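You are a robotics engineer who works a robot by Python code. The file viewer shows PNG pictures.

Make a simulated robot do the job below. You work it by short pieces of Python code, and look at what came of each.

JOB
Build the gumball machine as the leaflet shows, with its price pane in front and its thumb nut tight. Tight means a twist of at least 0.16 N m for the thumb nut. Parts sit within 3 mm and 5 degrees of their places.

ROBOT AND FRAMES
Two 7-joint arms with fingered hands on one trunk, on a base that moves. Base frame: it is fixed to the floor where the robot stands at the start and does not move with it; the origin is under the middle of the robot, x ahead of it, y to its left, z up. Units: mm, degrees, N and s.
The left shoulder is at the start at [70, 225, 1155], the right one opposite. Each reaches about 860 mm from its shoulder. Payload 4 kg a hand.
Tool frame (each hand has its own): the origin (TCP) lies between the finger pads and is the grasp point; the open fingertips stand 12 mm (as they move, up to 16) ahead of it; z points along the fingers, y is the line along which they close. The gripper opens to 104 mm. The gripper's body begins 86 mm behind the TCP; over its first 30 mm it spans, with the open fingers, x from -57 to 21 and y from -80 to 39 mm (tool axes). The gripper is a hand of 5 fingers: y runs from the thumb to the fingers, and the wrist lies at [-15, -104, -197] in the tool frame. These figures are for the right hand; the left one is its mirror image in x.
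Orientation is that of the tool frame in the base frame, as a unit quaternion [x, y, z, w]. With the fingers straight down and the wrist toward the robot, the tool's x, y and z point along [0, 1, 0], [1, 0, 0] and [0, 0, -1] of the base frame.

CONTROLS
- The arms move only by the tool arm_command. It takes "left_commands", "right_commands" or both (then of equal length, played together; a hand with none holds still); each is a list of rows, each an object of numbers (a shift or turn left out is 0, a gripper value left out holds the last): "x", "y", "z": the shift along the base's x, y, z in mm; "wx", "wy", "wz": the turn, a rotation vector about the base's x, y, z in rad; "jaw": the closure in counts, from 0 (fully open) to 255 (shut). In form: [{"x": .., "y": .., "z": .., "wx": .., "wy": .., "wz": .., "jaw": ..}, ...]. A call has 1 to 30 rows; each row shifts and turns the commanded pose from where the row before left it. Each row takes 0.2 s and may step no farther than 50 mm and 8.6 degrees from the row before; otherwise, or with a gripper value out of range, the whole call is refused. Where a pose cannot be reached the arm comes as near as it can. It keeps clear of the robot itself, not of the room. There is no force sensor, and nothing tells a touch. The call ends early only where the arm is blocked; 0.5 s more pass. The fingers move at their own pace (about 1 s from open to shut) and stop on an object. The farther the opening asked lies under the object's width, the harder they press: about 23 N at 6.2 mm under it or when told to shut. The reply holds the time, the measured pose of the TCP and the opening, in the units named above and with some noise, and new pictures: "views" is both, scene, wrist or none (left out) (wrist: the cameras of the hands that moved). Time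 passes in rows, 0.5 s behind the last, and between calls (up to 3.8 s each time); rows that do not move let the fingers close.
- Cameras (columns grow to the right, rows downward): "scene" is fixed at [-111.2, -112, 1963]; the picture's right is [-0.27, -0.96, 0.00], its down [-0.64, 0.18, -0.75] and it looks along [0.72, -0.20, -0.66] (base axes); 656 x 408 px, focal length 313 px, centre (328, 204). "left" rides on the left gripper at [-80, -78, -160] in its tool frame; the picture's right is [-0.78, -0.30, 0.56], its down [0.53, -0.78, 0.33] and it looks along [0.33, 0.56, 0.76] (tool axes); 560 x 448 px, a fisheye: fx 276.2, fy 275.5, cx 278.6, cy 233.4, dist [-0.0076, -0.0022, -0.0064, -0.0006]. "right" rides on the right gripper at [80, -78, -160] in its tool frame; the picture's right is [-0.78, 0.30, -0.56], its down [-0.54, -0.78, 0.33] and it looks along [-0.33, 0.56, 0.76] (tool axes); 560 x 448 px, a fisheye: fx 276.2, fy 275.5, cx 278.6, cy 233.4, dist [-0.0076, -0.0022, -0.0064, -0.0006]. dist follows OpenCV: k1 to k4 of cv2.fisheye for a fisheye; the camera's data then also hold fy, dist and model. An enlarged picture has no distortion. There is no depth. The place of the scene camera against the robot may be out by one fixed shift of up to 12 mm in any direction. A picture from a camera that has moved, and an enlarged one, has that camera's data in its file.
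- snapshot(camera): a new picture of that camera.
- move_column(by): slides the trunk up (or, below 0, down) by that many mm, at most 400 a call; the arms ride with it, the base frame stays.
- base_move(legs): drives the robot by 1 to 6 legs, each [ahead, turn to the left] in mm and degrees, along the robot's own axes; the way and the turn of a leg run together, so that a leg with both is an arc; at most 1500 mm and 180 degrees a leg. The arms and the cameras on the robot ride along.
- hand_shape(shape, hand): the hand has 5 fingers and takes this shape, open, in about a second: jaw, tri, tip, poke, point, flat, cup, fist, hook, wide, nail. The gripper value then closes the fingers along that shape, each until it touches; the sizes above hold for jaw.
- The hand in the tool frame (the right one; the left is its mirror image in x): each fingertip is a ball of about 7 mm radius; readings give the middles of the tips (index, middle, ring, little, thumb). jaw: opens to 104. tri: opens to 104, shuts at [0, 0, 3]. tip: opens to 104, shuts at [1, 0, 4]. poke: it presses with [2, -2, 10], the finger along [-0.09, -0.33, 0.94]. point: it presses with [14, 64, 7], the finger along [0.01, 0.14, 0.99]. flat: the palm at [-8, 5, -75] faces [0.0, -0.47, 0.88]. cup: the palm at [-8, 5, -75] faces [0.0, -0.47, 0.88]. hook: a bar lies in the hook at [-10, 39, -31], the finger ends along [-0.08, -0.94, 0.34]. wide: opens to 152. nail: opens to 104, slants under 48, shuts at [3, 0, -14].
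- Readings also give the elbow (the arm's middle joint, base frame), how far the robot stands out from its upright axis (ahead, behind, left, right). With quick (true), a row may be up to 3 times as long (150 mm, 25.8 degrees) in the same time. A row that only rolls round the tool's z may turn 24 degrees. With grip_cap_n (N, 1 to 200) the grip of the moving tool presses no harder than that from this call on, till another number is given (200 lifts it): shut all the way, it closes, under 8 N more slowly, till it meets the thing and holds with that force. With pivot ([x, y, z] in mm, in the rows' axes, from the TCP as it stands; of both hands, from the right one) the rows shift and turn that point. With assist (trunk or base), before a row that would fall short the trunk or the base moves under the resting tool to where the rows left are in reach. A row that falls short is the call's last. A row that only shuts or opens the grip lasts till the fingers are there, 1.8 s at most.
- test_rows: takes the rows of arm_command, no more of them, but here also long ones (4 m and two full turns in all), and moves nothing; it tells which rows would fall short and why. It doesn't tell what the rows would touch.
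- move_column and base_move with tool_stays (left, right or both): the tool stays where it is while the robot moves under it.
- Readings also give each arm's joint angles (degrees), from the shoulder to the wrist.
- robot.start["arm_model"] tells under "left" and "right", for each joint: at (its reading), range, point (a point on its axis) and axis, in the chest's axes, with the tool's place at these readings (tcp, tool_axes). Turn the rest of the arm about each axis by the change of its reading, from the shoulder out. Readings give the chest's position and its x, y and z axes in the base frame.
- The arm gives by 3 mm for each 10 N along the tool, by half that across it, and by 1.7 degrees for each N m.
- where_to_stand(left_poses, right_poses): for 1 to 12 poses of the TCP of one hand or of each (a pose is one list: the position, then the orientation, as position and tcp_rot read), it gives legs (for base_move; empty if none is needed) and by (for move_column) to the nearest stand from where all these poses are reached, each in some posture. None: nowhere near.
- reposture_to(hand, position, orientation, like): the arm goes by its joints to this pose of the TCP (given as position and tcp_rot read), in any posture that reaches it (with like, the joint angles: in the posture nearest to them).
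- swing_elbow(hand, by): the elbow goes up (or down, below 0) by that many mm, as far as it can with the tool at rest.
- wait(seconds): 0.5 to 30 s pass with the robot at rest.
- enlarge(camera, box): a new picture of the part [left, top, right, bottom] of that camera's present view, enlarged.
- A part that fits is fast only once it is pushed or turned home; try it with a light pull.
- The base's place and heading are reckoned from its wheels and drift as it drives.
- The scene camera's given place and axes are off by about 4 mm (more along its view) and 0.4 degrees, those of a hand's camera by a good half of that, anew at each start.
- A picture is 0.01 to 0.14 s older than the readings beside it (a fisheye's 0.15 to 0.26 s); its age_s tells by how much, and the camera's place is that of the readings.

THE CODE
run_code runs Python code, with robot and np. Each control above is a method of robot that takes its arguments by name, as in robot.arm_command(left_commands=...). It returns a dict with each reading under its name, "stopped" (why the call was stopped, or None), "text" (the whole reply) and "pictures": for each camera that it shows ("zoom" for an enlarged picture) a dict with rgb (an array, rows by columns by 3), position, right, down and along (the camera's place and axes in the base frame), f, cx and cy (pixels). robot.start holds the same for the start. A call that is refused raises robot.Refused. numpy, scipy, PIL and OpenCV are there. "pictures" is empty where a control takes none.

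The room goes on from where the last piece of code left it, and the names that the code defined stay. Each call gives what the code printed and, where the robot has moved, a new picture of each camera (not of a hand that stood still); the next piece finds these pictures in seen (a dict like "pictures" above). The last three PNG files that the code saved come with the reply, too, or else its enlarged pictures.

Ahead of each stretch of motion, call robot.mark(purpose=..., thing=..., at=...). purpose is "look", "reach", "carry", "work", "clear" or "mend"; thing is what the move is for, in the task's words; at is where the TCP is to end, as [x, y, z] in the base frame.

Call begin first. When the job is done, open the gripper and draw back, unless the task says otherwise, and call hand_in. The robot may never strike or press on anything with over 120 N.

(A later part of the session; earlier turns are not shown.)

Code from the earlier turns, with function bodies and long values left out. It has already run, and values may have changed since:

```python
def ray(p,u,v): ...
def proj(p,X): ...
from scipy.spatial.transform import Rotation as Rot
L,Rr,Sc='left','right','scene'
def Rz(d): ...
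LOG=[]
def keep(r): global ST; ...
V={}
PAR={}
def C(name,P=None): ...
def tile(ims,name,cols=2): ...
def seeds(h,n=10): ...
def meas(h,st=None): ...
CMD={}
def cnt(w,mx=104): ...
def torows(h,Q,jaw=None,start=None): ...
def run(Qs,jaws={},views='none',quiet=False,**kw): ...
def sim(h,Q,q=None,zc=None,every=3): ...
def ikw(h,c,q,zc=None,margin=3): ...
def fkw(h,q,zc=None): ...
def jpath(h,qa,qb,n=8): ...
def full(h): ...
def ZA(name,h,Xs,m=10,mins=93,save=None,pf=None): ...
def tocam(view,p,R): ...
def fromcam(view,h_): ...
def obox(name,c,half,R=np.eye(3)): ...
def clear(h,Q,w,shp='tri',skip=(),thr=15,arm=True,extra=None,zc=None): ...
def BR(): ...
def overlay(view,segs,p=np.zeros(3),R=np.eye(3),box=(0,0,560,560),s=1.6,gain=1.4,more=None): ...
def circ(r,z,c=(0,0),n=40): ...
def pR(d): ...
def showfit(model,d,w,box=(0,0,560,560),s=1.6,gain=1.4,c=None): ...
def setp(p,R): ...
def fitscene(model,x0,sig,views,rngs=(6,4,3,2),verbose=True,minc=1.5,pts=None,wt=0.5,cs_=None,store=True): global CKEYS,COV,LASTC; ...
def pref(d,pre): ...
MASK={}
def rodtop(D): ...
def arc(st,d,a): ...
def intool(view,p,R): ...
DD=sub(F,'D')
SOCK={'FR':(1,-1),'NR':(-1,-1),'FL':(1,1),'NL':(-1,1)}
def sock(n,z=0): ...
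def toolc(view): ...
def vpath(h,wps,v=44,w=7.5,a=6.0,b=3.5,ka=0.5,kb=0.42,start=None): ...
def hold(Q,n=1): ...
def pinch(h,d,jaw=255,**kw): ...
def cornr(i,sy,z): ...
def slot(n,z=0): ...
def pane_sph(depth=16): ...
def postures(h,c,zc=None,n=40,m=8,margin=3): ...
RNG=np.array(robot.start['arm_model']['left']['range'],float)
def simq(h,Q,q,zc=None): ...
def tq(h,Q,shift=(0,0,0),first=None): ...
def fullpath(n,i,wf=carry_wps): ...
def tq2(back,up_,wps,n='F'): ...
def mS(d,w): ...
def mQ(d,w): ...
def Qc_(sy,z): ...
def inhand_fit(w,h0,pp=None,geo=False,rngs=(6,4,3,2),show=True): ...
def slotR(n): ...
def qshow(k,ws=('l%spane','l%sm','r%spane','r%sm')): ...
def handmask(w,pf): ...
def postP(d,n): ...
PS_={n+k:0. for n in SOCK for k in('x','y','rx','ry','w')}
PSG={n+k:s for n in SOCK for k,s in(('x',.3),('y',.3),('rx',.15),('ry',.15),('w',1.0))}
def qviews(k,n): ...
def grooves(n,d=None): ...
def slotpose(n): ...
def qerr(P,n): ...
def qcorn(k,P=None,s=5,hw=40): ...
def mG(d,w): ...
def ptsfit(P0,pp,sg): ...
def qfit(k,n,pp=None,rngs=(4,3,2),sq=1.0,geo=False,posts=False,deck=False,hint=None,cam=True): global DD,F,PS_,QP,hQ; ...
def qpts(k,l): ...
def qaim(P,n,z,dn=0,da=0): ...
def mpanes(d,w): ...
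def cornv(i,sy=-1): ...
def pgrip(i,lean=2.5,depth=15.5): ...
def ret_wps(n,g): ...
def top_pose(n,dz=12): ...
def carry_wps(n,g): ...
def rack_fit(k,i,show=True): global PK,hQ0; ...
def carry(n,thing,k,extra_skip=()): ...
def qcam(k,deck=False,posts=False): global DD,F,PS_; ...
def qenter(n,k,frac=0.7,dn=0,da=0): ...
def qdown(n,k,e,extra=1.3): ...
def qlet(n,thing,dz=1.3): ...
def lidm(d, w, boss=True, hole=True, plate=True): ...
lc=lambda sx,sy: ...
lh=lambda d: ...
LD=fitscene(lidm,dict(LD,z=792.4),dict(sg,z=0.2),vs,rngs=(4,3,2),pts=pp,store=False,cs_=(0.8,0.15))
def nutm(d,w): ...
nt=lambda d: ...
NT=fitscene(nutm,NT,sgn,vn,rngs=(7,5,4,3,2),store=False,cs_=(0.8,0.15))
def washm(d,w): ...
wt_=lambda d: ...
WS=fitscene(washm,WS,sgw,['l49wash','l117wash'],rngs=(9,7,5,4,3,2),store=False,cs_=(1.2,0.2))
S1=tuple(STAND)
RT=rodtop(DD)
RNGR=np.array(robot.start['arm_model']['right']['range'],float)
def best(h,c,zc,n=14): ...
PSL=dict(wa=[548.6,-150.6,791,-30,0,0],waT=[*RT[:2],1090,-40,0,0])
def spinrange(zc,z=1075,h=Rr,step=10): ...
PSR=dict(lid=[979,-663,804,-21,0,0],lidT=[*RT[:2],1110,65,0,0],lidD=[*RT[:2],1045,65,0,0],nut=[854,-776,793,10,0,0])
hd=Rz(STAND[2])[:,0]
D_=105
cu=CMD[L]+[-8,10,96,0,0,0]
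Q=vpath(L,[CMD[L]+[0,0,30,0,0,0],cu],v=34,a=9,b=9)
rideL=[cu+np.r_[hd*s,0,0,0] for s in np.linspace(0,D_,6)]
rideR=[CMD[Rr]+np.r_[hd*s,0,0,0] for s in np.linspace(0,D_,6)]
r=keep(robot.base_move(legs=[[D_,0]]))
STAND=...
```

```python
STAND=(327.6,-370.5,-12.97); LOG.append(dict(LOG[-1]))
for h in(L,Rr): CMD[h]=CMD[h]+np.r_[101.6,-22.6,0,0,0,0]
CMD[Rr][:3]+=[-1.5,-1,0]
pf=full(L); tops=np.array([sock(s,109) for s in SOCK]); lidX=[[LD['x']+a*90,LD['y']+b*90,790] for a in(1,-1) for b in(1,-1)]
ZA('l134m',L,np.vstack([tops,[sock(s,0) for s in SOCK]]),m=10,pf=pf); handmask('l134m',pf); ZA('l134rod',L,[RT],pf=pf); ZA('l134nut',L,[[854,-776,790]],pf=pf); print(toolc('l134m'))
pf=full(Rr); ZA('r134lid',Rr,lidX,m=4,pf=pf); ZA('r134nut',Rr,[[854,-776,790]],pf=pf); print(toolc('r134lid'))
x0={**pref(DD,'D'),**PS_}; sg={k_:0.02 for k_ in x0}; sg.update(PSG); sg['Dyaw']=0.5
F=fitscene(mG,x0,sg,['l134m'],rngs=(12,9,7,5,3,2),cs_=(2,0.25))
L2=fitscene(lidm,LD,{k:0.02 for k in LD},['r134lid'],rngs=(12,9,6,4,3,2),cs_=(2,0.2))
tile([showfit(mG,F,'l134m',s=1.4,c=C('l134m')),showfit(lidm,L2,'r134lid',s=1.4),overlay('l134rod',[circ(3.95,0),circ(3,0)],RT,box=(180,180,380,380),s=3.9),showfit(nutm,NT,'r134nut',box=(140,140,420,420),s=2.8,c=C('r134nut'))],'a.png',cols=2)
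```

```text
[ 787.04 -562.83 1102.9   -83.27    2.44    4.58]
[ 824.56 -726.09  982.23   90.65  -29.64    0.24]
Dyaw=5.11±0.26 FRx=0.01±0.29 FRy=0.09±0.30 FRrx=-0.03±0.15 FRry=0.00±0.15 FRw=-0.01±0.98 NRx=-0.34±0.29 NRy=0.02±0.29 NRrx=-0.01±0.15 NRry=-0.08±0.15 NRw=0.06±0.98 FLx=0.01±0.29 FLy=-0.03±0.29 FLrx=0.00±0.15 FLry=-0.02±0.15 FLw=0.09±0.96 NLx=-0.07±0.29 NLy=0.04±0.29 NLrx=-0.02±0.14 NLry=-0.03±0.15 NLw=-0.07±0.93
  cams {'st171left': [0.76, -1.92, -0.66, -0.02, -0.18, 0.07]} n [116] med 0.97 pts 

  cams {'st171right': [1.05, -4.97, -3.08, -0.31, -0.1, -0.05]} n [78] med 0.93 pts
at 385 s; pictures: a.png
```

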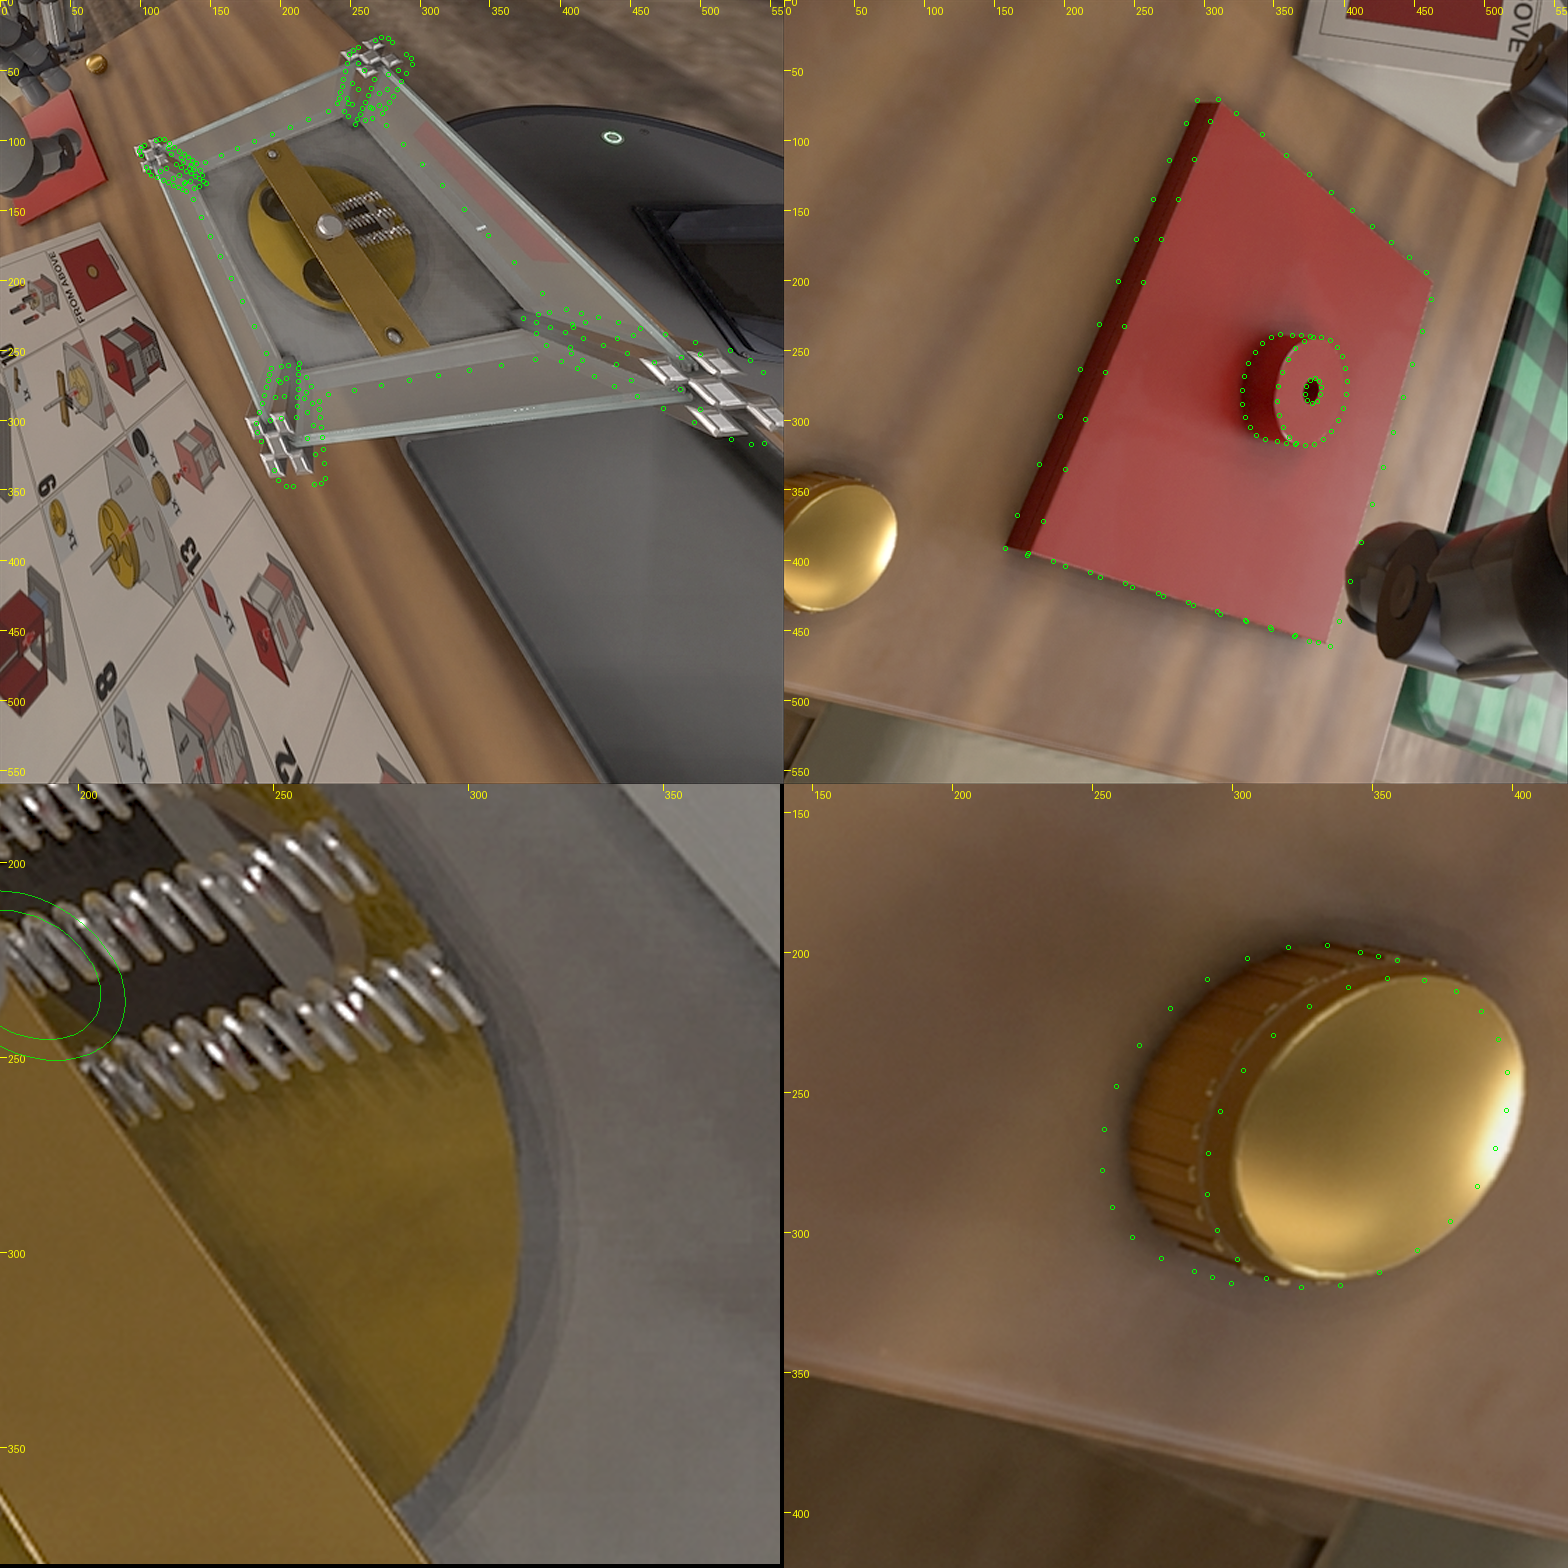

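```python
for c_ in('st171left','st171right'):
    for i in range(6): PAR[f'{c_}.{i}'][0]=0
gL=np.array([LD['x'],LD['y'],792.4+9+3.5,-21,0,1.5]); gW=np.array([WS['x'],WS['y'],780.6+7+3.7+2,-55,0,1.5])
wR=[[880,-712,935,62,-18,0],[945,-680,880,10,-3,1],gL+[0,0,34,4,0,0],gL+[0,0,14,0,0,0],gL]
wL=[[775,-470,1110,-83,1,3],[735,-340,1050,-80,0,2],[670,-235,935,-70,0,1.5],[580,-165,860,-58,0,1.5],gW+[0,0,30,0,0,0],gW]
QR=vpath(Rr,wR,v=40,w=8,a=9,b=4); QL=vpath(L,wL,v=44,a=9,b=4)
print(len(QR),len(QL)); sim(Rr,QR); clear(Rr,QR,60,thr=30); print(tq(Rr,QR)); sim(L,QL); clear(L,QL,44,thr=30); print(tq(L,QL))
pl=np.array([*RT[:2],1110,65,0,1.5]); Qn=vpath(Rr,[gL+[0,0,60,0,0,0],[900,-650,1010,0,0,1.5],[770,-570,1115,40,0,1.5],pl],start=gL)
print(tq(Rr,np.vstack([QR[1::2],[gL],Qn[1::2],[pl,pl-[0,0,66,0,0,0]]])))
postures(Rr,gL,m=10);
```

```text
20 20
0 [ 825. -723.  981.   89.  -29.    0.] [-66. 140.  21.  92.  23.  29.  21.] 0.0 0.0 [ 537. -860. 1393.]
3 [ 861. -717.  951.   72.  -22.    0.] [-66. 147.  19.  92.  41.  18.  24.] 24.1 2.2 [ 563. -834. 1401.]
6 [ 897. -706.  921.   50.  -14.    0.] [-66. 147.  22.  95.  72.   6.  15.] 66.8 3.6 [ 564. -834. 1402.]
9 [ 924. -691.  899.   27.   -7.    1.] [-66. 147.  25.  91. 164.  -4. -54.] 106.2 3.7 [ 564. -833. 1402.]
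12 [ 954. -676.  873.    4.   -2.    1.] [-66. 147.  23.  92. 164.   2. -34.] 144.9 11.1 [ 564. -833. 1402.]
15 [ 979. -663.  840.  -16.   -0.    1.] [-66. 147.  22.  92. 164.   3. -17.] 188.6 20.2 [ 564. -834. 1402.]
18 [ 979. -663.  810.  -21.    0.    2.] [-66. 147.  20.  92. 164.   3. -13.] 212.9 22.1 [ 563. -834. 1401.]
19 [ 979. -663.  805.  -21.    0.    2.] [-66. 147.  20.  92. 164.   3. -13.] 216.8 22.0 [ 563. -834. 1401.]
clear: thumb/lid 1@19, fing/lid 3@19, fing/boss 12@18, thumb/table 13@19, thumb/boss 13@18, fing/table 14@19, curl/boss 29@19
X3-20/20 joint 1, 2 at  10.0
0 [ 781. -549. 1107.  -83.    2.    4.] [ 95.  24. -98. 103.  88. -43.  11.] 0.2 0.0 [ 773. -121. 1330.]
3 [ 774. -460. 1109.  -83.    1.    3.] [ 97.  40. -99. 115.  89. -44.   7.] 0.0 0.0 [ 748.  -36. 1334.]
6 [ 739. -349. 1057.  -80.    0.    2.] [  93.   61. -105.  131.   79.  -41.    5.] 0.0 0.0 [ 683.   64. 1309.]
9 [ 694. -265.  971.  -74.    0.    2.] [  80.   77. -114.  137.   57.  -31.    9.] 0.0 0.0 [ 604.  123. 1281.]
12 [ 623. -193.  895.  -63.    0.    2.] [  58.   88. -119.  138.    3.  -20.   45.] 0.0 0.0 [ 537.  150. 1282.]
15 [ 551. -152.  832.  -55.    0.    2.] [  42.   84. -128.  130.  -55.  -31.   97.] 0.0 0.0 [ 542.  147. 1261.]
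18 [ 549. -151.  798.  -55.    0.    2.] [  39.   78. -128.  124.  -60.  -34.  104.] 0.1 0.0 [ 560.  135. 1232.]
19 [ 549. -151.  793.  -55.    0.    2.] [  39.   77. -128.  123.  -60.  -35.  105.] 0.1 0.0 [ 562.  133. 1229.]
clear: thumb/table 2@19, fing/table 3@19, thumb/washer 8@19, fing/washer 10@19, fing/tray 14@19, fing/pFL 27@6
ok
X2-19/23 joint 1, 2 at  29.0
   [  77.    4. -144.   43.   64.  -26.   92.] [ 652. -689. 1213.]
   [  74.    7. -134.   43. -122.   29.  -92.] [ 645. -701. 1202.]
   [ 58.  13. -86.  43.  32. -42.  66.] [ 604. -720. 1134.]
   [  53.   12.  -71.   43. -157.   44. -122.] [ 592. -712. 1112.]
   [  50.   11.  -64.   43. -161.   45. -125.] [ 587. -706. 1103.]
   [ 45.   7. -46.  43.   8. -47.  45.] [ 576. -685. 1081.]
   [ 42.   3. -32.  43.   0. -47.  38.] [ 570. -663. 1069.]
   [ 40.  -1. -21.  43.  -6. -47.  32.] [ 568. -645. 1063.]
   [  38.   -8.   -1.   43.  161.   45. -159.] [ 569. -607. 1061.]
   [ 38.  -9.   2.  43. -21. -45.  19.] [ 570. -602. 1062.]
   [ 39. -15.  16.  43. -29. -43.  12.] [ 575. -577. 1069.]
   [  39.  -15.   18.   43.  150.   42. -169.] [ 576. -575. 1069.]
at 385 s; pictures: scene
```

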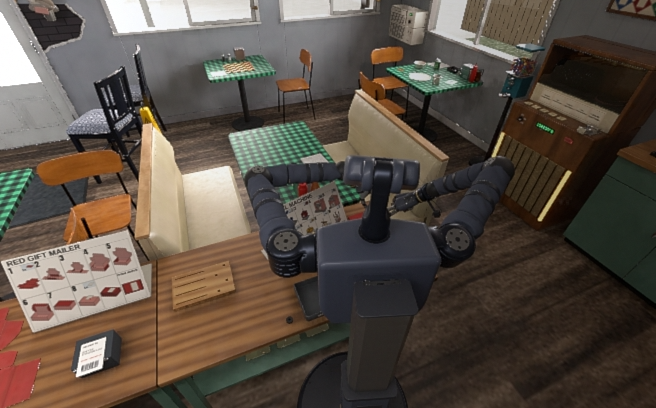

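```python
qa=np.array(ST['right_joint angles'])
preL=gL+[0,0,70,0,0,0]
for sd in([62,16,-95,55,42,-45,66],[45,10,-50,55,10,-50,45],[75,10,-130,55,62,-30,85]):
    qb=ikw(Rr,preL,np.array(sd,float))[0]; print(qb.round(0)); jpath(Rr,qa,qb,8)
print('self motion here'); postures(Rr,CMD[Rr],n=60,m=16);
```

```text
[ 68.  20. -94.  59.  38. -50.  71.]
[ 821. -724.  985.] [ 91. -30.   0.] wrist [ 737. -830. 1164.] elbow [ 523. -872. 1385.] cam [ 673. -804. 1084.]
[ 808. -939. 1040.] [ 57. -37.  -3.] wrist [ 666. -961. 1211.] elbow [ 429. -909. 1404.] cam [ 633. -915. 1122.]
[  727. -1088.  1045.] [ 27. -39.   4.] wrist [  574. -1041.  1201.] elbow [ 343. -928. 1376.] cam [ 579. -981. 1115.]
[  649. -1146.   978.] [  1. -29.  11.] wrist [  512. -1065.  1135.] elbow [ 292. -932. 1309.] cam [ 551. -999. 1062.]
[  634. -1115.   873.] [-19. -15.  11.] wrist [  514. -1036.  1045.] elbow [ 290. -922. 1227.] cam [ 576. -970.  990.]
[  692. -1017.   786.] [-29.  -2.   5.] wrist [ 582. -966.  974.] elbow [ 339. -900. 1155.] cam [ 653. -898.  936.]
[ 792. -888.  757.] [-30.   5.  -1.] wrist [ 688. -867.  954.] elbow [ 424. -867. 1119.] cam [ 759. -795.  925.]
[ 895. -762.  792.] [-26.   6.  -3.] wrist [ 794. -753.  991.] elbow [ 523. -821. 1128.] cam [ 859. -675.  963.]
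[ 979. -663.  875.] [-21.   0.   2.] wrist [ 871. -638. 1069.] elbow [ 610. -761. 1182.] cam [ 931. -559. 1033.]
[ 47.  13. -47.  59.  13. -60.  46.]
[ 821. -724.  985.] [ 91. -30.   0.] wrist [ 737. -830. 1164.] elbow [ 523. -872. 1385.] cam [ 673. -804. 1084.]
[ 829. -926. 1050.] [ 61. -42.  -4.] wrist [ 678. -951. 1213.] elbow [ 430. -911. 1396.] cam [ 648. -911. 1120.]
[  765. -1084.  1076.] [ 34. -49.   2.] wrist [  597. -1031.  1214.] elbow [ 345. -931. 1364.] cam [ 602. -985. 1119.]
[  685. -1170.  1034.] [ 10. -45.  10.] wrist [  535. -1065.  1163.] elbow [ 289. -931. 1297.] cam [  570. -1018.  1075.]
[  647. -1175.   940.] [-11. -34.  14.] wrist [  524. -1052.  1081.] elbow [ 277. -915. 1212.] cam [  580. -1004.  1006.]
[  680. -1106.   841.] [-25. -20.  12.] wrist [ 574. -997. 1005.] elbow [ 313. -885. 1131.] cam [ 642. -945.  944.]
[ 773. -982.  785.] [-30.  -9.   7.] wrist [ 671. -904.  968.] elbow [ 387. -842. 1077.] cam [ 743. -844.  920.]
[ 887. -827.  798.] [-28.  -2.   2.] wrist [ 783. -782.  991.] elbow [ 481. -785. 1063.] cam [ 852. -712.  951.]
[ 979. -663.  875.] [-21.  -0.   2.] wrist [ 872. -638. 1069.] elbow [ 572. -717. 1091.] cam [ 931. -559. 1033.]
[  84.   13. -131.   59.   57.  -36.   89.]
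[ 821. -724.  985.] [ 91. -30.   0.] wrist [ 737. -830. 1164.] elbow [ 523. -872. 1385.] cam [ 673. -804. 1084.]
[ 785. -952. 1029.] [ 54. -33.  -1.] wrist [ 648. -975. 1205.] elbow [ 420. -911. 1406.] cam [ 615. -920. 1121.]
[  684. -1085.  1008.] [ 20. -29.   6.] wrist [  540. -1051.  1175.] elbow [ 330. -929. 1370.] cam [ 550. -977. 1100.]
[  612. -1102.   910.] [ -8. -13.  10.] wrist [  480. -1054.  1084.] elbow [ 286. -930. 1293.] cam [ 527. -975. 1032.]
[  622. -1022.   796.] [-25.   4.   5.] wrist [ 501. -997.  982.] elbow [ 301. -918. 1206.] cam [ 569. -921.  954.]
[ 699. -890.  727.] [-30.  16.  -5.] wrist [ 587. -904.  921.] elbow [ 372. -893. 1144.] cam [ 660. -829.  908.]
[ 793. -761.  723.] [-26.  19. -11.] wrist [ 697. -801.  921.] elbow [ 474. -855. 1131.] cam [ 764. -720.  912.]
[ 884. -681.  772.] [-22.  13.  -9.] wrist [ 795. -708.  975.] elbow [ 575. -803. 1173.] cam [ 855. -624.  956.]
[ 979. -663.  875.] [-21.   0.   2.] wrist [ 872. -638. 1069.] elbow [ 646. -736. 1259.] cam [ 931. -559. 1033.]
self motion here
   [ 107.   50. -143.   92.   -9.   29.   42.] [ 501. -892. 1356.]
   [  93.   58. -119.   92.  141.  -34. -116.] [ 471. -911. 1304.]
   [ 69.  60. -86.  92. -62.  44.  78.] [ 447. -913. 1240.]
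   [ 63.  60. -78.  92. -66.  47.  79.] [ 443. -911. 1226.]
   [ 56.  59. -67.  92. -71.  51.  81.] [ 438. -907. 1206.]
   [ 47.  56. -54.  92. -78.  56.  84.] [ 434. -897. 1177.]
   [ 41.  54. -46.  92.  98. -60. -96.] [ 431. -889. 1159.]
   [ 36.  50. -37.  92.  93. -65. -95.] [ 430. -876. 1136.]
   [ 31.  43. -25.  92. -94.  73.  85.] [ 433. -852. 1103.]
   [ 29.  41. -22.  92. -96.  76.  85.] [ 434. -843. 1093.]
   [ 26.  31.  -9.  92.  74. -87. -97.] [ 445. -802. 1058.]
   [  25.   27.   -5.   92. -109.   91.   81.] [ 452. -784. 1048.]
   [ 25.  25.  -3.  92.  69. -93. -99.] [ 455. -776. 1043.]
   [  27.    7.   16.   92.   49. -109. -110.] [ 498. -689. 1023.]
   [100. -19. 131.  92. -71. -90. 169.] [ 672. -588. 1348.]
   [108. -10. 144.  92.  99.  79. -14.] [ 664. -630. 1390.]
at 385 s; pictures: none, as the robot has not moved
```

```python
def jeval(h,qa,qb,n=14):
    P=[fkw(h,qa*(1-t)+qb*t) for t in np.linspace(0,1,n+1)]; X_=np.array([p[0] for p in P]); a,b=X_[0],X_[-1]; u=b-a; t=np.clip((X_-a)@u/max(u@u,1e-6),0,1)
    dev=np.linalg.norm(X_-a-np.outer(t,u),axis=1).max(); ln=np.linalg.norm(np.diff(X_,axis=0),axis=1).sum(); sink=min(a[2],b[2])-X_[:,2].min()
    rot=sum(np.degrees(Rot.from_matrix(P[i+1][1]@P[i][1].T).magnitude()) for i in range(n)); return dev,ln,sink,rot,X_
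rng_=np.random.default_rng(1); res=[]
for it in range(260):
    c=np.array([rng_.uniform(620,900),rng_.uniform(-900,-700),rng_.uniform(900,1080),rng_.uniform(-10,110),rng_.uniform(-25,5),0])
    sd=np.array([rng_.uniform(-10,100),rng_.uniform(30,80),rng_.uniform(-110,10),100,rng_.uniform(-40,110),-50,rng_.uniform(-60,60)])
    q,e,ea,el=ikw(Rr,c,sd,margin=6)
    if e>1 or ea>.5 or q[1]>80 or q[5]>-10: continue
    dev,ln,sink,rot,X_=jeval(Rr,qa,q); tot=ln+np.linalg.norm(c[:3]-preL[:3])
    res.append((tot,dev,sink,rot,c,q))
for r_ in sorted([r_ for r_ in res if r_[1]<190 and r_[2]<45],key=lambda t:t[0])[:8]: print(np.round(r_[:4]),r_[4].round(0),r_[5].round(0))
print(len(res))
for by in(-150,-300): pass
for wps in([[760,-790,1010,80,-20,0],[690,-830,1010,60,-10,0],[760,-790,930,30,0,0],[900,-700,880,0,0,1],gL+[0,0,30,0,0,0],gL],
           [[740,-780,1020,70,-15,0],[650,-800,1010,40,0,0],[740,-770,900,10,0,0],[900,-700,870,-15,0,1],gL+[0,0,30,0,0,0],gL]):
    print(tq(Rr,vpath(Rr,wps,v=46,w=8.4,a=20,b=10)))
```

```text
[746. 159.   0.  95.] [ 657. -739. 1009.   16.   -4.    0.] [ -5.  75. -10. 135.  53. -56.  20.]
[802. 168.   0. 108.] [ 658. -789. 1003.    6.   -4.    0.] [-14.  59.   9. 130.  51. -68.  12.]
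[846. 173.   0.  99.] [ 662. -804. 1061.   41.   -7.    0.] [-15.  76.  15. 121.  90. -61. -32.]
[871. 186.   2. 108.] [ 624. -780.  940.   -9.  -14.    0.] [ 21.  80. -58. 136.  14. -66.  65.]
[899. 180.   0. 116.] [ 730. -877.  950.   -8.  -13.    0.] [ 15.  66. -29. 110.  35. -59.  30.]
[907. 184.   0. 114.] [ 689. -856.  959.    5.  -11.    0.] [ -8.  49.   7. 117.  43. -68.  -5.]
204
X10-18/18 joint 1, 2 at  8.0
X12-20/20 joint 1, 2 at  20.0
at 385 s; pictures: scene
```

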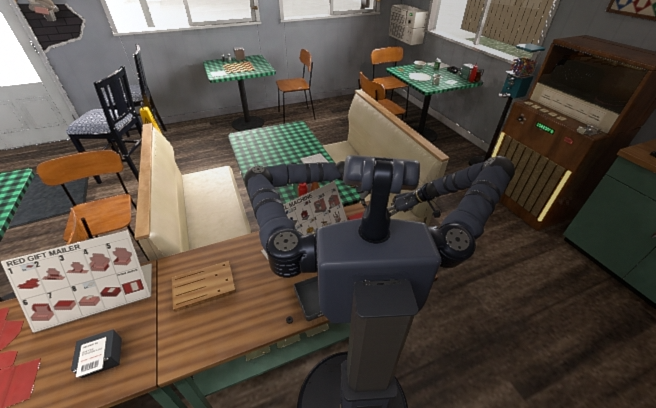

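```python
cands=[]
for it in range(400):
    a=np.array([rng_.uniform(640,780),rng_.uniform(-830,-690),rng_.uniform(845,960),rng_.uniform(-10,50),rng_.uniform(-12,0),0])
    b=np.array([rng_.uniform(780,860),rng_.uniform(-740,-670),rng_.uniform(845,865),rng_.uniform(-25,0),0,1])
    w=[a,b,gL+[-35,-3,44,0,0,0],gL+[0,0,24,0,0,0],gL]; Q=vpath(Rr,w,v=46,w=8.4,a=14,b=5); cands.append((len(Q),np.linalg.norm(np.diff(Q[:,:3],axis=0),axis=1).sum(),w))
cands.sort(key=lambda t:(t[1]))
ok=[]
for n_,ln,w in cands[::5]:
    Q=vpath(Rr,w,v=46,w=8.4,a=14,b=5); r_=tq(Rr,Q)
    if r_=='ok': ok.append((n_,ln,w)); print(n_,round(ln),w[0].round(0),w[1].round(0))
    if len(ok)>=5: break
print(len(ok))
```

```text
0
at 385 s; pictures: scene
```

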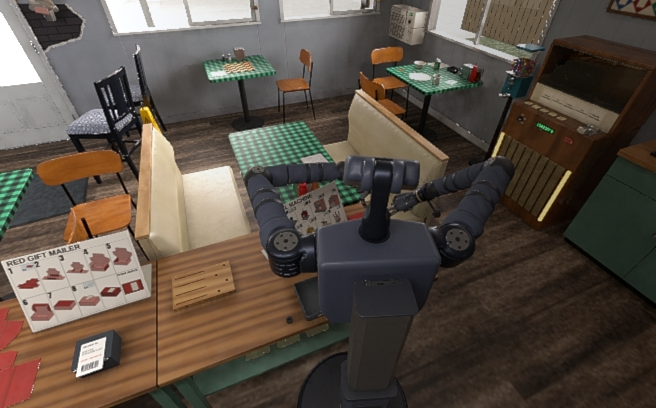

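```python
for n_,ln,w in cands[-40::10]:
    Q=vpath(Rr,w,v=46,w=8.4,a=14,b=5); print(w[0].round(0),tq(Rr,Q))
for a in([620,-790,1000,30,-8,0],[600,-760,950,20,-5,0],[600,-820,950,30,-5,0],[560,-780,900,20,0,0],[640,-860,900,40,0,0],[640,-900,1000,50,0,0],[560,-850,950,40,0,0]):
    w=[a,[760,-740,855,-10,0,1],gL+[-35,-3,44,0,0,0],gL+[0,0,24,0,0,0],gL]; Q=vpath(Rr,w,v=46,w=8.4,a=14,b=5); print(a,len(Q),tq(Rr,Q))
sim(Rr,Q,every=2);
```

```text
[ 652. -780.  860.   38.   -9.    0.] X6-22/22 joint 1 at its 9.0
[ 649. -747.  848.   42.   -8.    0.] X5-22/22 joint 1, 2 at  22.0
[ 652. -795.  882.   13.   -3.    0.] X12-23/23 joint 1 at its 32.0
[ 659. -820.  916.   19.   -1.    0.] X12-23/23 joint 1 at its 9.0
[620, -790, 1000, 30, -8, 0] 24 ok
[600, -760, 950, 20, -5, 0] 24 ok
[600, -820, 950, 30, -5, 0] 24 ok
[560, -780, 900, 20, 0, 0] 25 ok
[640, -860, 900, 40, 0, 0] 24 X11-24/24 joint 1 at its 6.0
[640, -900, 1000, 50, 0, 0] 25 X14-25/25 joint 1 at its 10.0
[560, -850, 950, 40, 0, 0] 25 ok
0 [ 804. -732.  985.   90.  -29.    0.] [-64. 135.  22.  95.  13.  28.  26.] 0.0 0.0 [ 513. -877. 1391.]
2 [ 738. -764.  984.   83.  -22.    0.] [-55. 130.  10. 103.  12.  27.  31.] 0.0 0.0 [ 471. -891. 1412.]
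4 [ 657. -804.  978.   72.  -13.    0.] [-42. 126.  -8. 109.  11.  28.  36.] 0.0 0.0 [ 423. -900. 1432.]
6 [ 589. -836.  967.   58.   -4.    0.] [-33. 123. -24. 111.  14.  29.  41.] 0.0 0.0 [ 387. -905. 1438.]
8 [ 560. -850.  952.   42.   -0.    0.] [-27. 118. -33. 112.  21.  24.  44.] 0.0 0.0 [ 358. -912. 1428.]
10 [ 584. -836.  927.   26.    0.    0.] [-25. 109. -29. 116.  28.   6.  47.] 0.1 0.0 [ 330. -926. 1385.]
12 [ 645. -801.  892.    9.    0.    0.] [-66. 108.  14. 117.  -2. -18.  91.] 0.1 0.0 [ 375. -934. 1329.]
14 [ 721. -759.  862.   -5.    0.    1.] [-66. 147.   3. 114. -16. -30. 154.] 37.7 3.5 [ 560. -838. 1399.]
16 [ 802. -719.  853.  -14.    0.    1.] [-66. 147.  14. 110.   9. -26. 138.] 78.6 6.1 [ 562. -835. 1400.]
18 [ 885. -682.  852.  -19.    0.    1.] [-66. 147.  23. 110.  10. -34. 142.] 131.7 12.9 [ 564. -833. 1402.]
20 [ 959. -665.  845.  -21.    0.    2.] [-66. 147.  28. 107.  22. -35. 131.] 180.2 10.8 [ 565. -832. 1403.]
22 [ 979. -663.  820.  -21.    0.    2.] [-66. 147.  27. 106.  22. -34. 131.] 210.7 10.9 [ 564. -832. 1403.]
24 [ 979. -663.  805.  -21.    0.    2.] [-66. 147.  26. 107.  20. -34. 133.] 222.9 10.6 [ 564. -833. 1403.]
at 385 s; pictures: scene
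```

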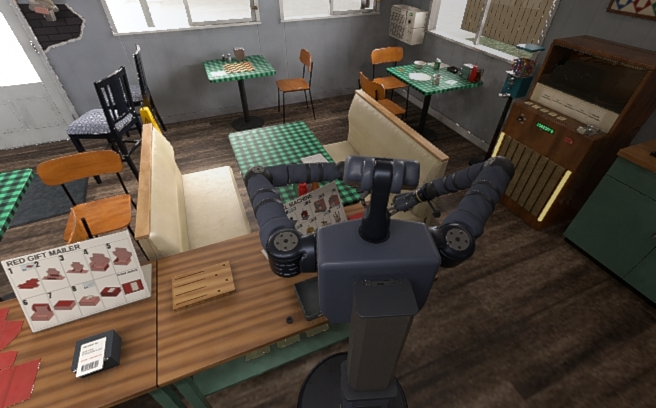

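```python
pl=np.array([*RT[:2],1107,65,0,1.5])
wN=[gL+[0,0,40,0,0,0],[915,-665,960,-5,0,1.5],[830,-620,1075,22,0,1.5],[735,-540,1125,52,0,1.5],pl+[3,-5,8,-1,0,0],pl]
Qn=vpath(Rr,wN,start=gL,v=40,a=6,b=4)
for a in([680,-740,980,15,-5,0],[660,-740,980,15,-5,0],[640,-750,970,15,-5,0],[660,-760,1000,20,-5,0],[640,-770,1000,25,-5,0],[620,-760,970,20,-5,0],[660,-730,950,5,-5,0],[640,-730,950,10,-5,0]):
    w=[a,[770,-715,872,-12,0,1],gL+[-45,-3,46,0,0,0],gL+[0,0,24,0,0,0],gL]; Q=vpath(Rr,w,v=46,w=8.4,a=14,b=5)
    print(a,len(Q),tq(Rr,Q),'|',tq(Rr,np.vstack([Q[1:-4:2],[gL],Qn[2::2],[pl,pl-[0,0,66,0,0,0]]])))
```

```text
[680, -740, 980, 15, -5, 0] 23 X14-23/23 joint 1, 2 at  47.0 | X7-14/21 joint 1, 2 at  46.0
[660, -740, 980, 15, -5, 0] 24 X14-24/24 joint 1, 2 at  21.0 | X7-15/22 joint 1, 2 at  21.0
[640, -750, 970, 15, -5, 0] 24 X14-24/24 joint 1, 2 at  23.0 | X7-15/22 joint 1, 2 at  23.0
[660, -760, 1000, 20, -5, 0] 24 X14-24/24 joint 1, 2 at  17.0 | X7-15/22 joint 1, 2 at  17.0
[640, -770, 1000, 25, -5, 0] 24 X14-24/24 joint 1, 2 at  19.0 | X7-15/22 joint 1, 2 at  19.0
[620, -760, 970, 20, -5, 0] 24 ok | ok
[660, -730, 950, 5, -5, 0] 24 X14-24/24 joint 1, 2 at  24.0 | X7-15/22 joint 1, 2 at  25.0
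[640, -730, 950, 10, -5, 0] 24 X14-24/24 joint 1, 2 at  33.0 | X7-15/22 joint 1, 2 at  32.0
at 385 s; pictures: scene
```

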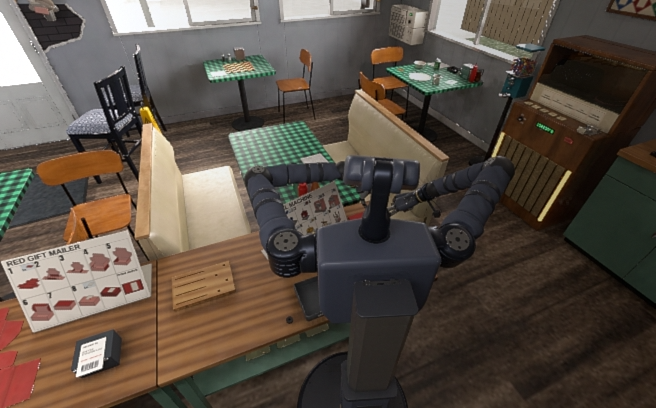

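```python
w=[[600,-768,960,20,-5,0],[770,-722,872,-12,0,1],gL+[-45,-4,46,0,0,0],gL+[0,0,24,0,0,0],gL+[0,0,1.5,0,0,0]]; QR=vpath(Rr,w,v=46,w=8.4,a=14,b=4)
QL=vpath(L,wL,v=36,a=9,b=4); N=max(len(QR),len(QL)); QR=hold(QR,N-len(QR)+1); QL=hold(QL,N-len(QL)+1)
clear(Rr,QR,60,thr=35,arm=False); clear(L,QL,44,thr=25)
t=robot.test_rows(left_commands=torows(L,QL),right_commands=torows(Rr,QR))['text'].split('\n')[0]; print(N,t)
if 'every row' in t:
    robot.mark(purpose='reach',thing='lid (right hand) and washer (left hand)',at=gL[:3].tolist())
    r=run({L:QL,Rr:QR},{L:cnt(44,102),Rr:cnt(58,102)}); print(r['left_fingertips'],r['right_fingertips'])
    pf=full(Rr); ZA('r135lid',Rr,lidX,m=4,pf=pf); ZA('r135boss',Rr,[[LD['x']+a*40,LD['y']+b*40,800] for a in(1,-1) for b in(1,-1)],m=4,pf=pf)
    pf=full(L); ZA('l135wash',L,[[WS['x']+a*30,WS['y']+b*30,785] for a in(1,-1) for b in(1,-1)],pf=pf)
    tile([showfit(lidm,LD,'r135lid',s=1.4,c=C('r135lid')),showfit(washm,WS,'l135wash',s=1.4,c=C('l135wash'))],'a.png')
```

```text
clear: thumb/lid 3@24, fing/lid 4@24, fing/boss 12@23, thumb/boss 13@23, thumb/table 14@24, fing/table 16@24, cam/pFR 28@16, curl/boss 30@24
clear: thumb/table 2@21, fing/table 3@21, thumb/washer 8@21, fing/washer 10@21, fing/tray 14@21
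25 every row is in reach
left at [ 548.9 -152.4  792.1  -55.6    0.1    1.9] err [ 0.3 -1.8 -1.2 -0.6  0.1  0.4] w 44.6 q [  35.   78. -123.  123.  -61.  -33.  104.] elb [ 552.  134. 1229.] zc 1303.3
right at [ 979.2 -665.5  807.3  -21.5    0.2    1.3] err [-0.2 -2.2  0.9 -0.5  0.2 -0.2] w 59.1 q [ 44.   5. -40.  43.   5. -48.  42.] elb [ 574. -675. 1076.] zc 1303.3
[[-7.8, 29.2, 4.2], [8.3, 29.6, 3.5], [24.5, -7.1, -54.7], [36.9, -8.2, -62.0], [0.0, -29.9, 3.2]] [[9.6, 38.2, 3.3], [-8.6, 37.2, 4.3], [-24.4, -6.6, -56.6], [-36.7, -7.8, -62.2], [-0.3, -38.2, 3.0]]
at 391 s; pictures: scene, right, left, a.png
```

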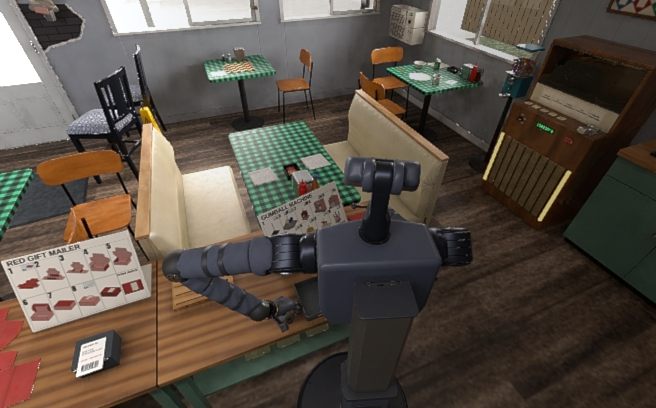

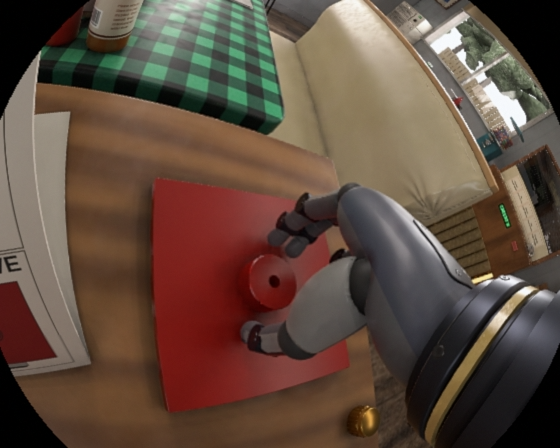

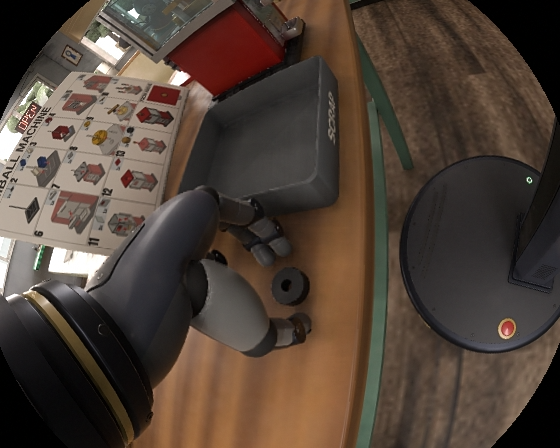

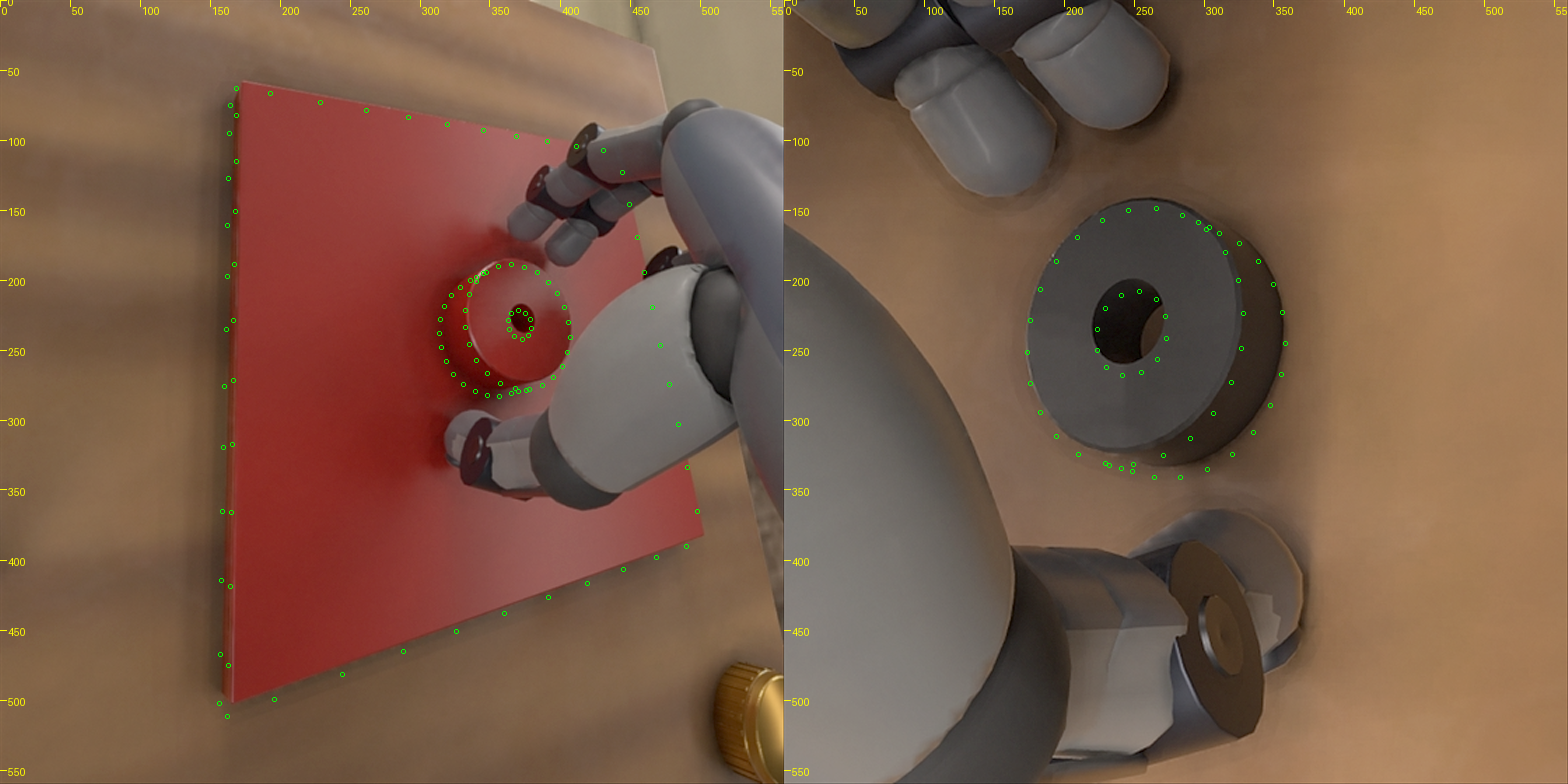

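```python
RPOLY=[(560-u,v) for u,v in [(3,285),(85,282),(140,222),(200,183),(222,186),(262,190),(296,232),(296,250),(268,264),(235,246),(232,256),(278,318),(322,318),(322,348),(262,362),(215,335),(188,326),(158,387),(150,440),(60,400)]]
def handmask2(w,pf,poly):
    pts=[(lambda o,d:o+150*d)(*ray(pf,u,v)) for u,v in poly]; U=proj(V[w],np.array(pts)); MASK[w]=[np.clip(U,-3000,3000).tolist()]
pfR=full(Rr); handmask2('r135lid',pfR,RPOLY)
GEO=lambda d,ks:{k:(ks[k] if k in ks else 0.01) for k in d}
ppl=[('r135lid',lc(1,1),(173,58)),('r135lid',lc(-1,1),(167,501)),('r135lid',lc(-1,-1),(503,381)),('r135lid',lh,(373,227))]
x0=dict(LD,rx=0,ry=0); sg=GEO(x0,dict(x=4,y=4,z=1.5,yaw=1,rx=.3,ry=.3))
L2=fitscene(lidm,x0,sg,[],rngs=(0,),pts=ppl,store=False,cs_=(.01,.01))
L2=fitscene(lidm,L2,sg,['r135lid','r135boss'],rngs=(5,4,3,2),store=False,cs_=(.01,.01)); ihL=intool('r135lid',*pR(L2)); print('lid in tool',ihL[0].round(1))
x0=dict(WS); sg=GEO(x0,dict(x=4,y=4,z=1.2,t=.4))
W2=fitscene(washm,x0,sg,[],rngs=(0,),pts=[('l135wash',wt_,(245,230))],store=False,cs_=(.01,.01))
W2=fitscene(washm,W2,sg,['l135wash'],rngs=(8,5,4,3,2),store=False,cs_=(.01,.01)); ihW=intool('l135wash',*pR(W2)); print('washer in tool',ihW[0].round(1))
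tile([showfit(lidm,L2,'r135lid',s=1.4),showfit(washm,W2,'l135wash',s=1.4)],'a.png')
```

```text
x=981.82±0.20 y=-664.11±0.23 z=792.48±0.43 yaw=8.96±0.14 rx=-0.02±0.22 ry=-0.01±0.27
  cams {'st172right': [-0.0, 0.0, -0.0, 0.0, 0.0, 0.0]} n [] med 0.36 pts [ 0.1  0.2 -0.2  0.2 -0.2 -0.2  0.2 -0.2]
x=981.44±0.11 y=-663.77±0.18 z=792.67±0.29 yaw=8.94±0.20 rx=-0.13±0.20 ry=-0.01±0.20
  cams {'st172right': [-0.0, 0.0, 0.0, -0.0, 0.0, -0.0]} n [73, 41] med 0.27 pts 
lid in tool [ 0.1  0.6 14. ]
x=549.45±0.89 y=-151.73±0.24 z=780.67±1.17 t=9.11±0.40
  cams {'st172left': [0.0, 0.0, -0.0, 0.0, -0.0, 0.0]} n [] med 0.02 pts [0. 0.]
x=548.98±0.45 y=-151.75±0.13 z=780.74±0.78 t=9.08±0.25
  cams {'st172left': [0.0, 0.0, 0.0, 0.0, 0.0, -0.0]} n [38] med 0.17 pts 
washer in tool [ 0.2 -0.3 12.3]
at 391 s; pictures: a.png
```

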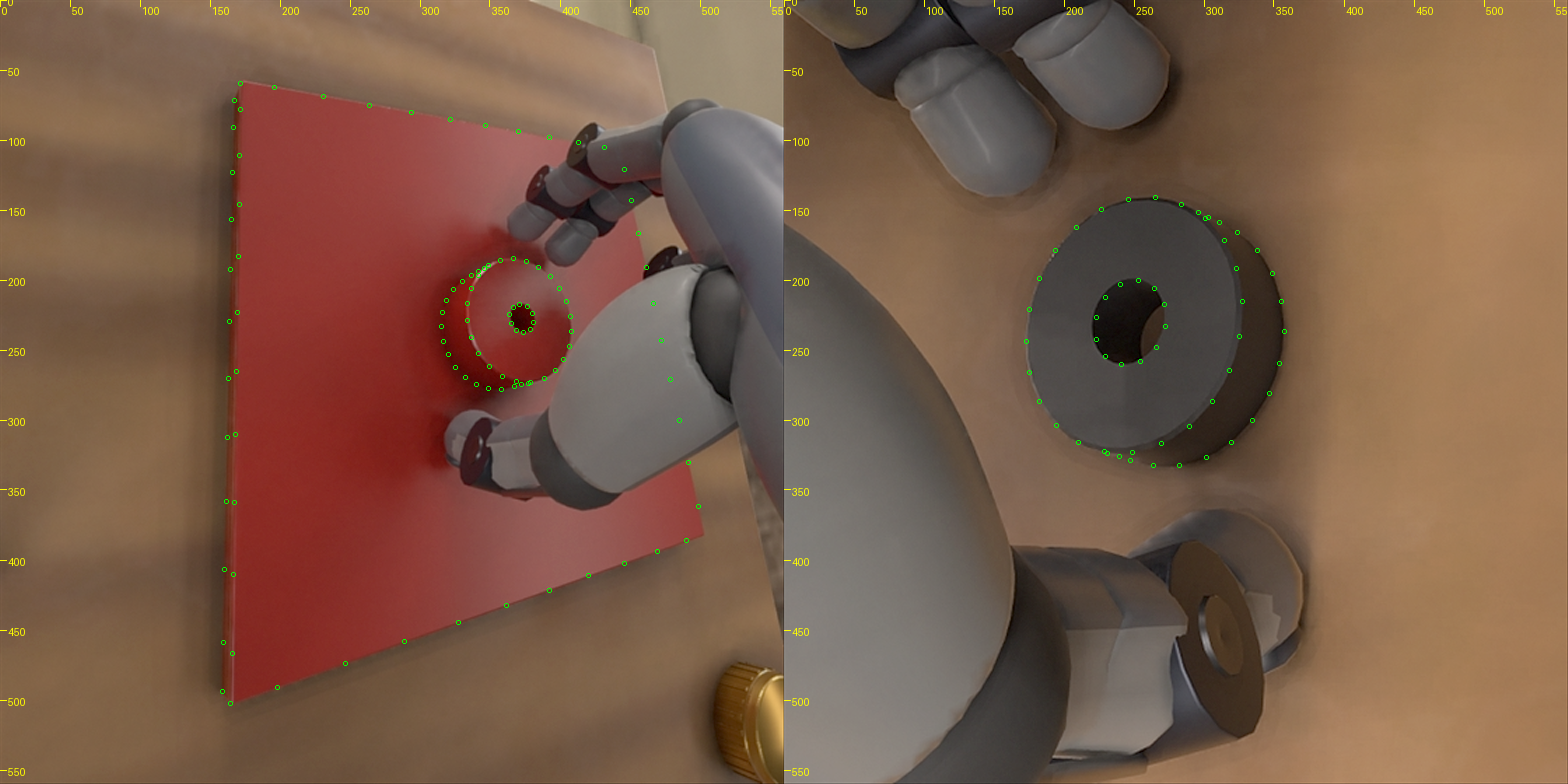

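```python
hL0=tocam('r135lid',*pR(L2)); hW0=tocam('l135wash',*pR(W2))
pinch(L,np.array([0,0,-1.6]),255,grip_cap_n=9)
pinch(Rr,np.array([0,0,-2.0]),255,grip_cap_n=200)
robot.mark(purpose='carry',thing='lid',at=[RT[0],RT[1],1047.])
QR=vpath(Rr,[CMD[Rr]+[-2,0,14,0,0,0],CMD[Rr]+[-8,0,34,0,0,0]],v=14,a=4,b=8); QL=vpath(L,[CMD[L]+[0,0,14,0,0,0],CMD[L]+[4,-2,34,0,0,0]],v=14,a=4,b=8)
r=run({L:hold(QL),Rr:hold(QR)}); print(r['left_fingertips'],r['right_fingertips'])
def lid_look(k,h0,show=True,sq=1):
    pf=full(Rr); V['tmp']=pf; p,R=fromcam('tmp',h0); w=f'r{k}lid'; ZA(w,Rr,[p+R@[a*88,b*88,0] for a in(1,-1) for b in(1,-1)],m=4,pf=pf); handmask2(w,pf,RPOLY)
    ZA(f'r{k}boss',Rr,[p+R@[a*36,b*36,8] for a in(1,-1) for b in(1,-1)],m=4,pf=pf); handmask2(f'r{k}boss',pf,RPOLY)
    x0=dict(LD,**setp(*fromcam(w,h0))); P=fitscene(lidm,x0,GEO(x0,dict(x=2*sq,y=2*sq,z=2*sq,rx=2*sq,ry=2*sq,yaw=2*sq)),[w,f'r{k}boss'],rngs=(12,9,6,4,3,2),store=False,cs_=(.01,.01))
    ih=intool(w,*pR(P)); print('lid in tool',ih[0].round(1),ih[1][:,2].round(3)); return P,tocam(w,*pR(P))
def wash_look(k,h0,sq=1):
    pf=full(L); V['tmp']=pf; p,R=fromcam('tmp',h0); w=f'l{k}wash'; ZA(w,L,[p+R@[a*28,b*28,5] for a in(1,-1) for b in(1,-1)],pf=pf)
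    x0=dict(WS,**setp(*fromcam(w,h0))); P=fitscene(washm,x0,GEO(x0,dict(x=1.5*sq,y=1.5*sq,z=1*sq,rx=4*sq,ry=4*sq)),[w],rngs=(12,9,6,4,3,2),store=False,cs_=(.01,.01))
    ih=intool(w,*pR(P)); print('washer in tool',ih[0].round(1),ih[1][:,2].round(3)); return P,tocam(w,*pR(P))
def shift_h(h,view,hc,d):   # the thing stood still while the hand moved by d
    p,R=fromcam(view,hc); return tocam(view,p-np.array(d),R)
L3,hL=lid_look(136,shift_h(Rr,'r135lid',hL0,[0,0,-2])); W3,hW=wash_look(136,shift_h(L,'l135wash',hW0,[0,0,-1.6]))
tile([showfit(lidm,L3,'r136lid',s=1.4,c=C('r136lid')),showfit(washm,W3,'l136wash',s=1.4)],'a.png')
```

```text
left at [ 547.  -151.3  793.3  -55.7    0.3    1.3] err [-1.6 -0.7  1.6 -0.7  0.3 -0.2] w 16.1 q [  35.   78. -123.  123.  -60.  -33.  104.] elb [ 552.  134. 1229.] zc 1304.1
tips [[-8.6, 9.9, 3.9], [8.8, 13.2, 4.3], [24.4, -7.0, -56.3], [35.4, -8.3, -64.3], [1.1, -21.9, 3.1]] 
right at [ 980.1 -666.4  803.7  -21.5    0.2    1.3] err [ 0.7 -3.1 -0.7 -0.5  0.2 -0.2] w 34.3 q [ 44.   5. -40.  42.   5. -47.  42.] elb [ 574. -676. 1080.] zc 1304.1
tips [[9.0, 22.6, 4.0], [-9.3, 22.9, 2.7], [-24.4, -6.6, -56.6], [-36.5, -7.7, -62.7], [0.3, -24.0, 3.5]] 
left at [ 553.1 -154.1  826.4  -55.7    0.2    2. ] err [ 0.5 -1.5  0.7 -0.7  0.2  0.5] w 14.9 q [  37.   85. -122.  130.  -56.  -30.   97.] elb [ 540.  149. 1255.] zc 1297.5
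right at [ 971.3 -665.1  837.8  -21.6    0.2    1.3] err [-0.1 -1.8 -0.6 -0.6  0.2 -0.2] w 28.9 q [ 42.   9. -39.  56.   6. -57.  42.] elb [ 561. -696. 1063.] zc 1297.5
[[-7.7, 10.5, 3.7], [8.4, 13.4, 3.8], [24.7, -4.2, -66.5], [36.7, -6.2, -71.6], [1.7, -22.1, 3.4]] [[9.0, 22.6, 4.0], [-8.2, 21.6, 3.3], [-24.1, -5.3, -65.1], [-36.1, -6.0, -71.2], [1.1, -23.0, 2.9]]
x=973.69±0.14 y=-665.10±0.19 z=825.93±0.33 yaw=9.00±0.23 rx=-1.45±0.39 ry=0.83±0.37
  cams {'st175right': [0.0, 0.0, 0.0, -0.0, -0.0, -0.0]} n [74, 28] med 0.35 pts 
lid in tool [ 0.6  0.4 12.1] [ 0.03  0.03 -1.  ]
x=553.20±0.57 y=-153.64±0.21 z=813.23±0.71 rx=-5.38±1.24 ry=-2.22±1.48
  cams {'st175left': [0.0, 0.0, 0.0, 0.0, -0.0, -0.0]} n [22] med 0.53 pts 
washer in tool [ 0.1 -0.5 10.5] [ 0.02 -0.07 -1.  ]
at 396 s; pictures: scene, right, left, a.png
```

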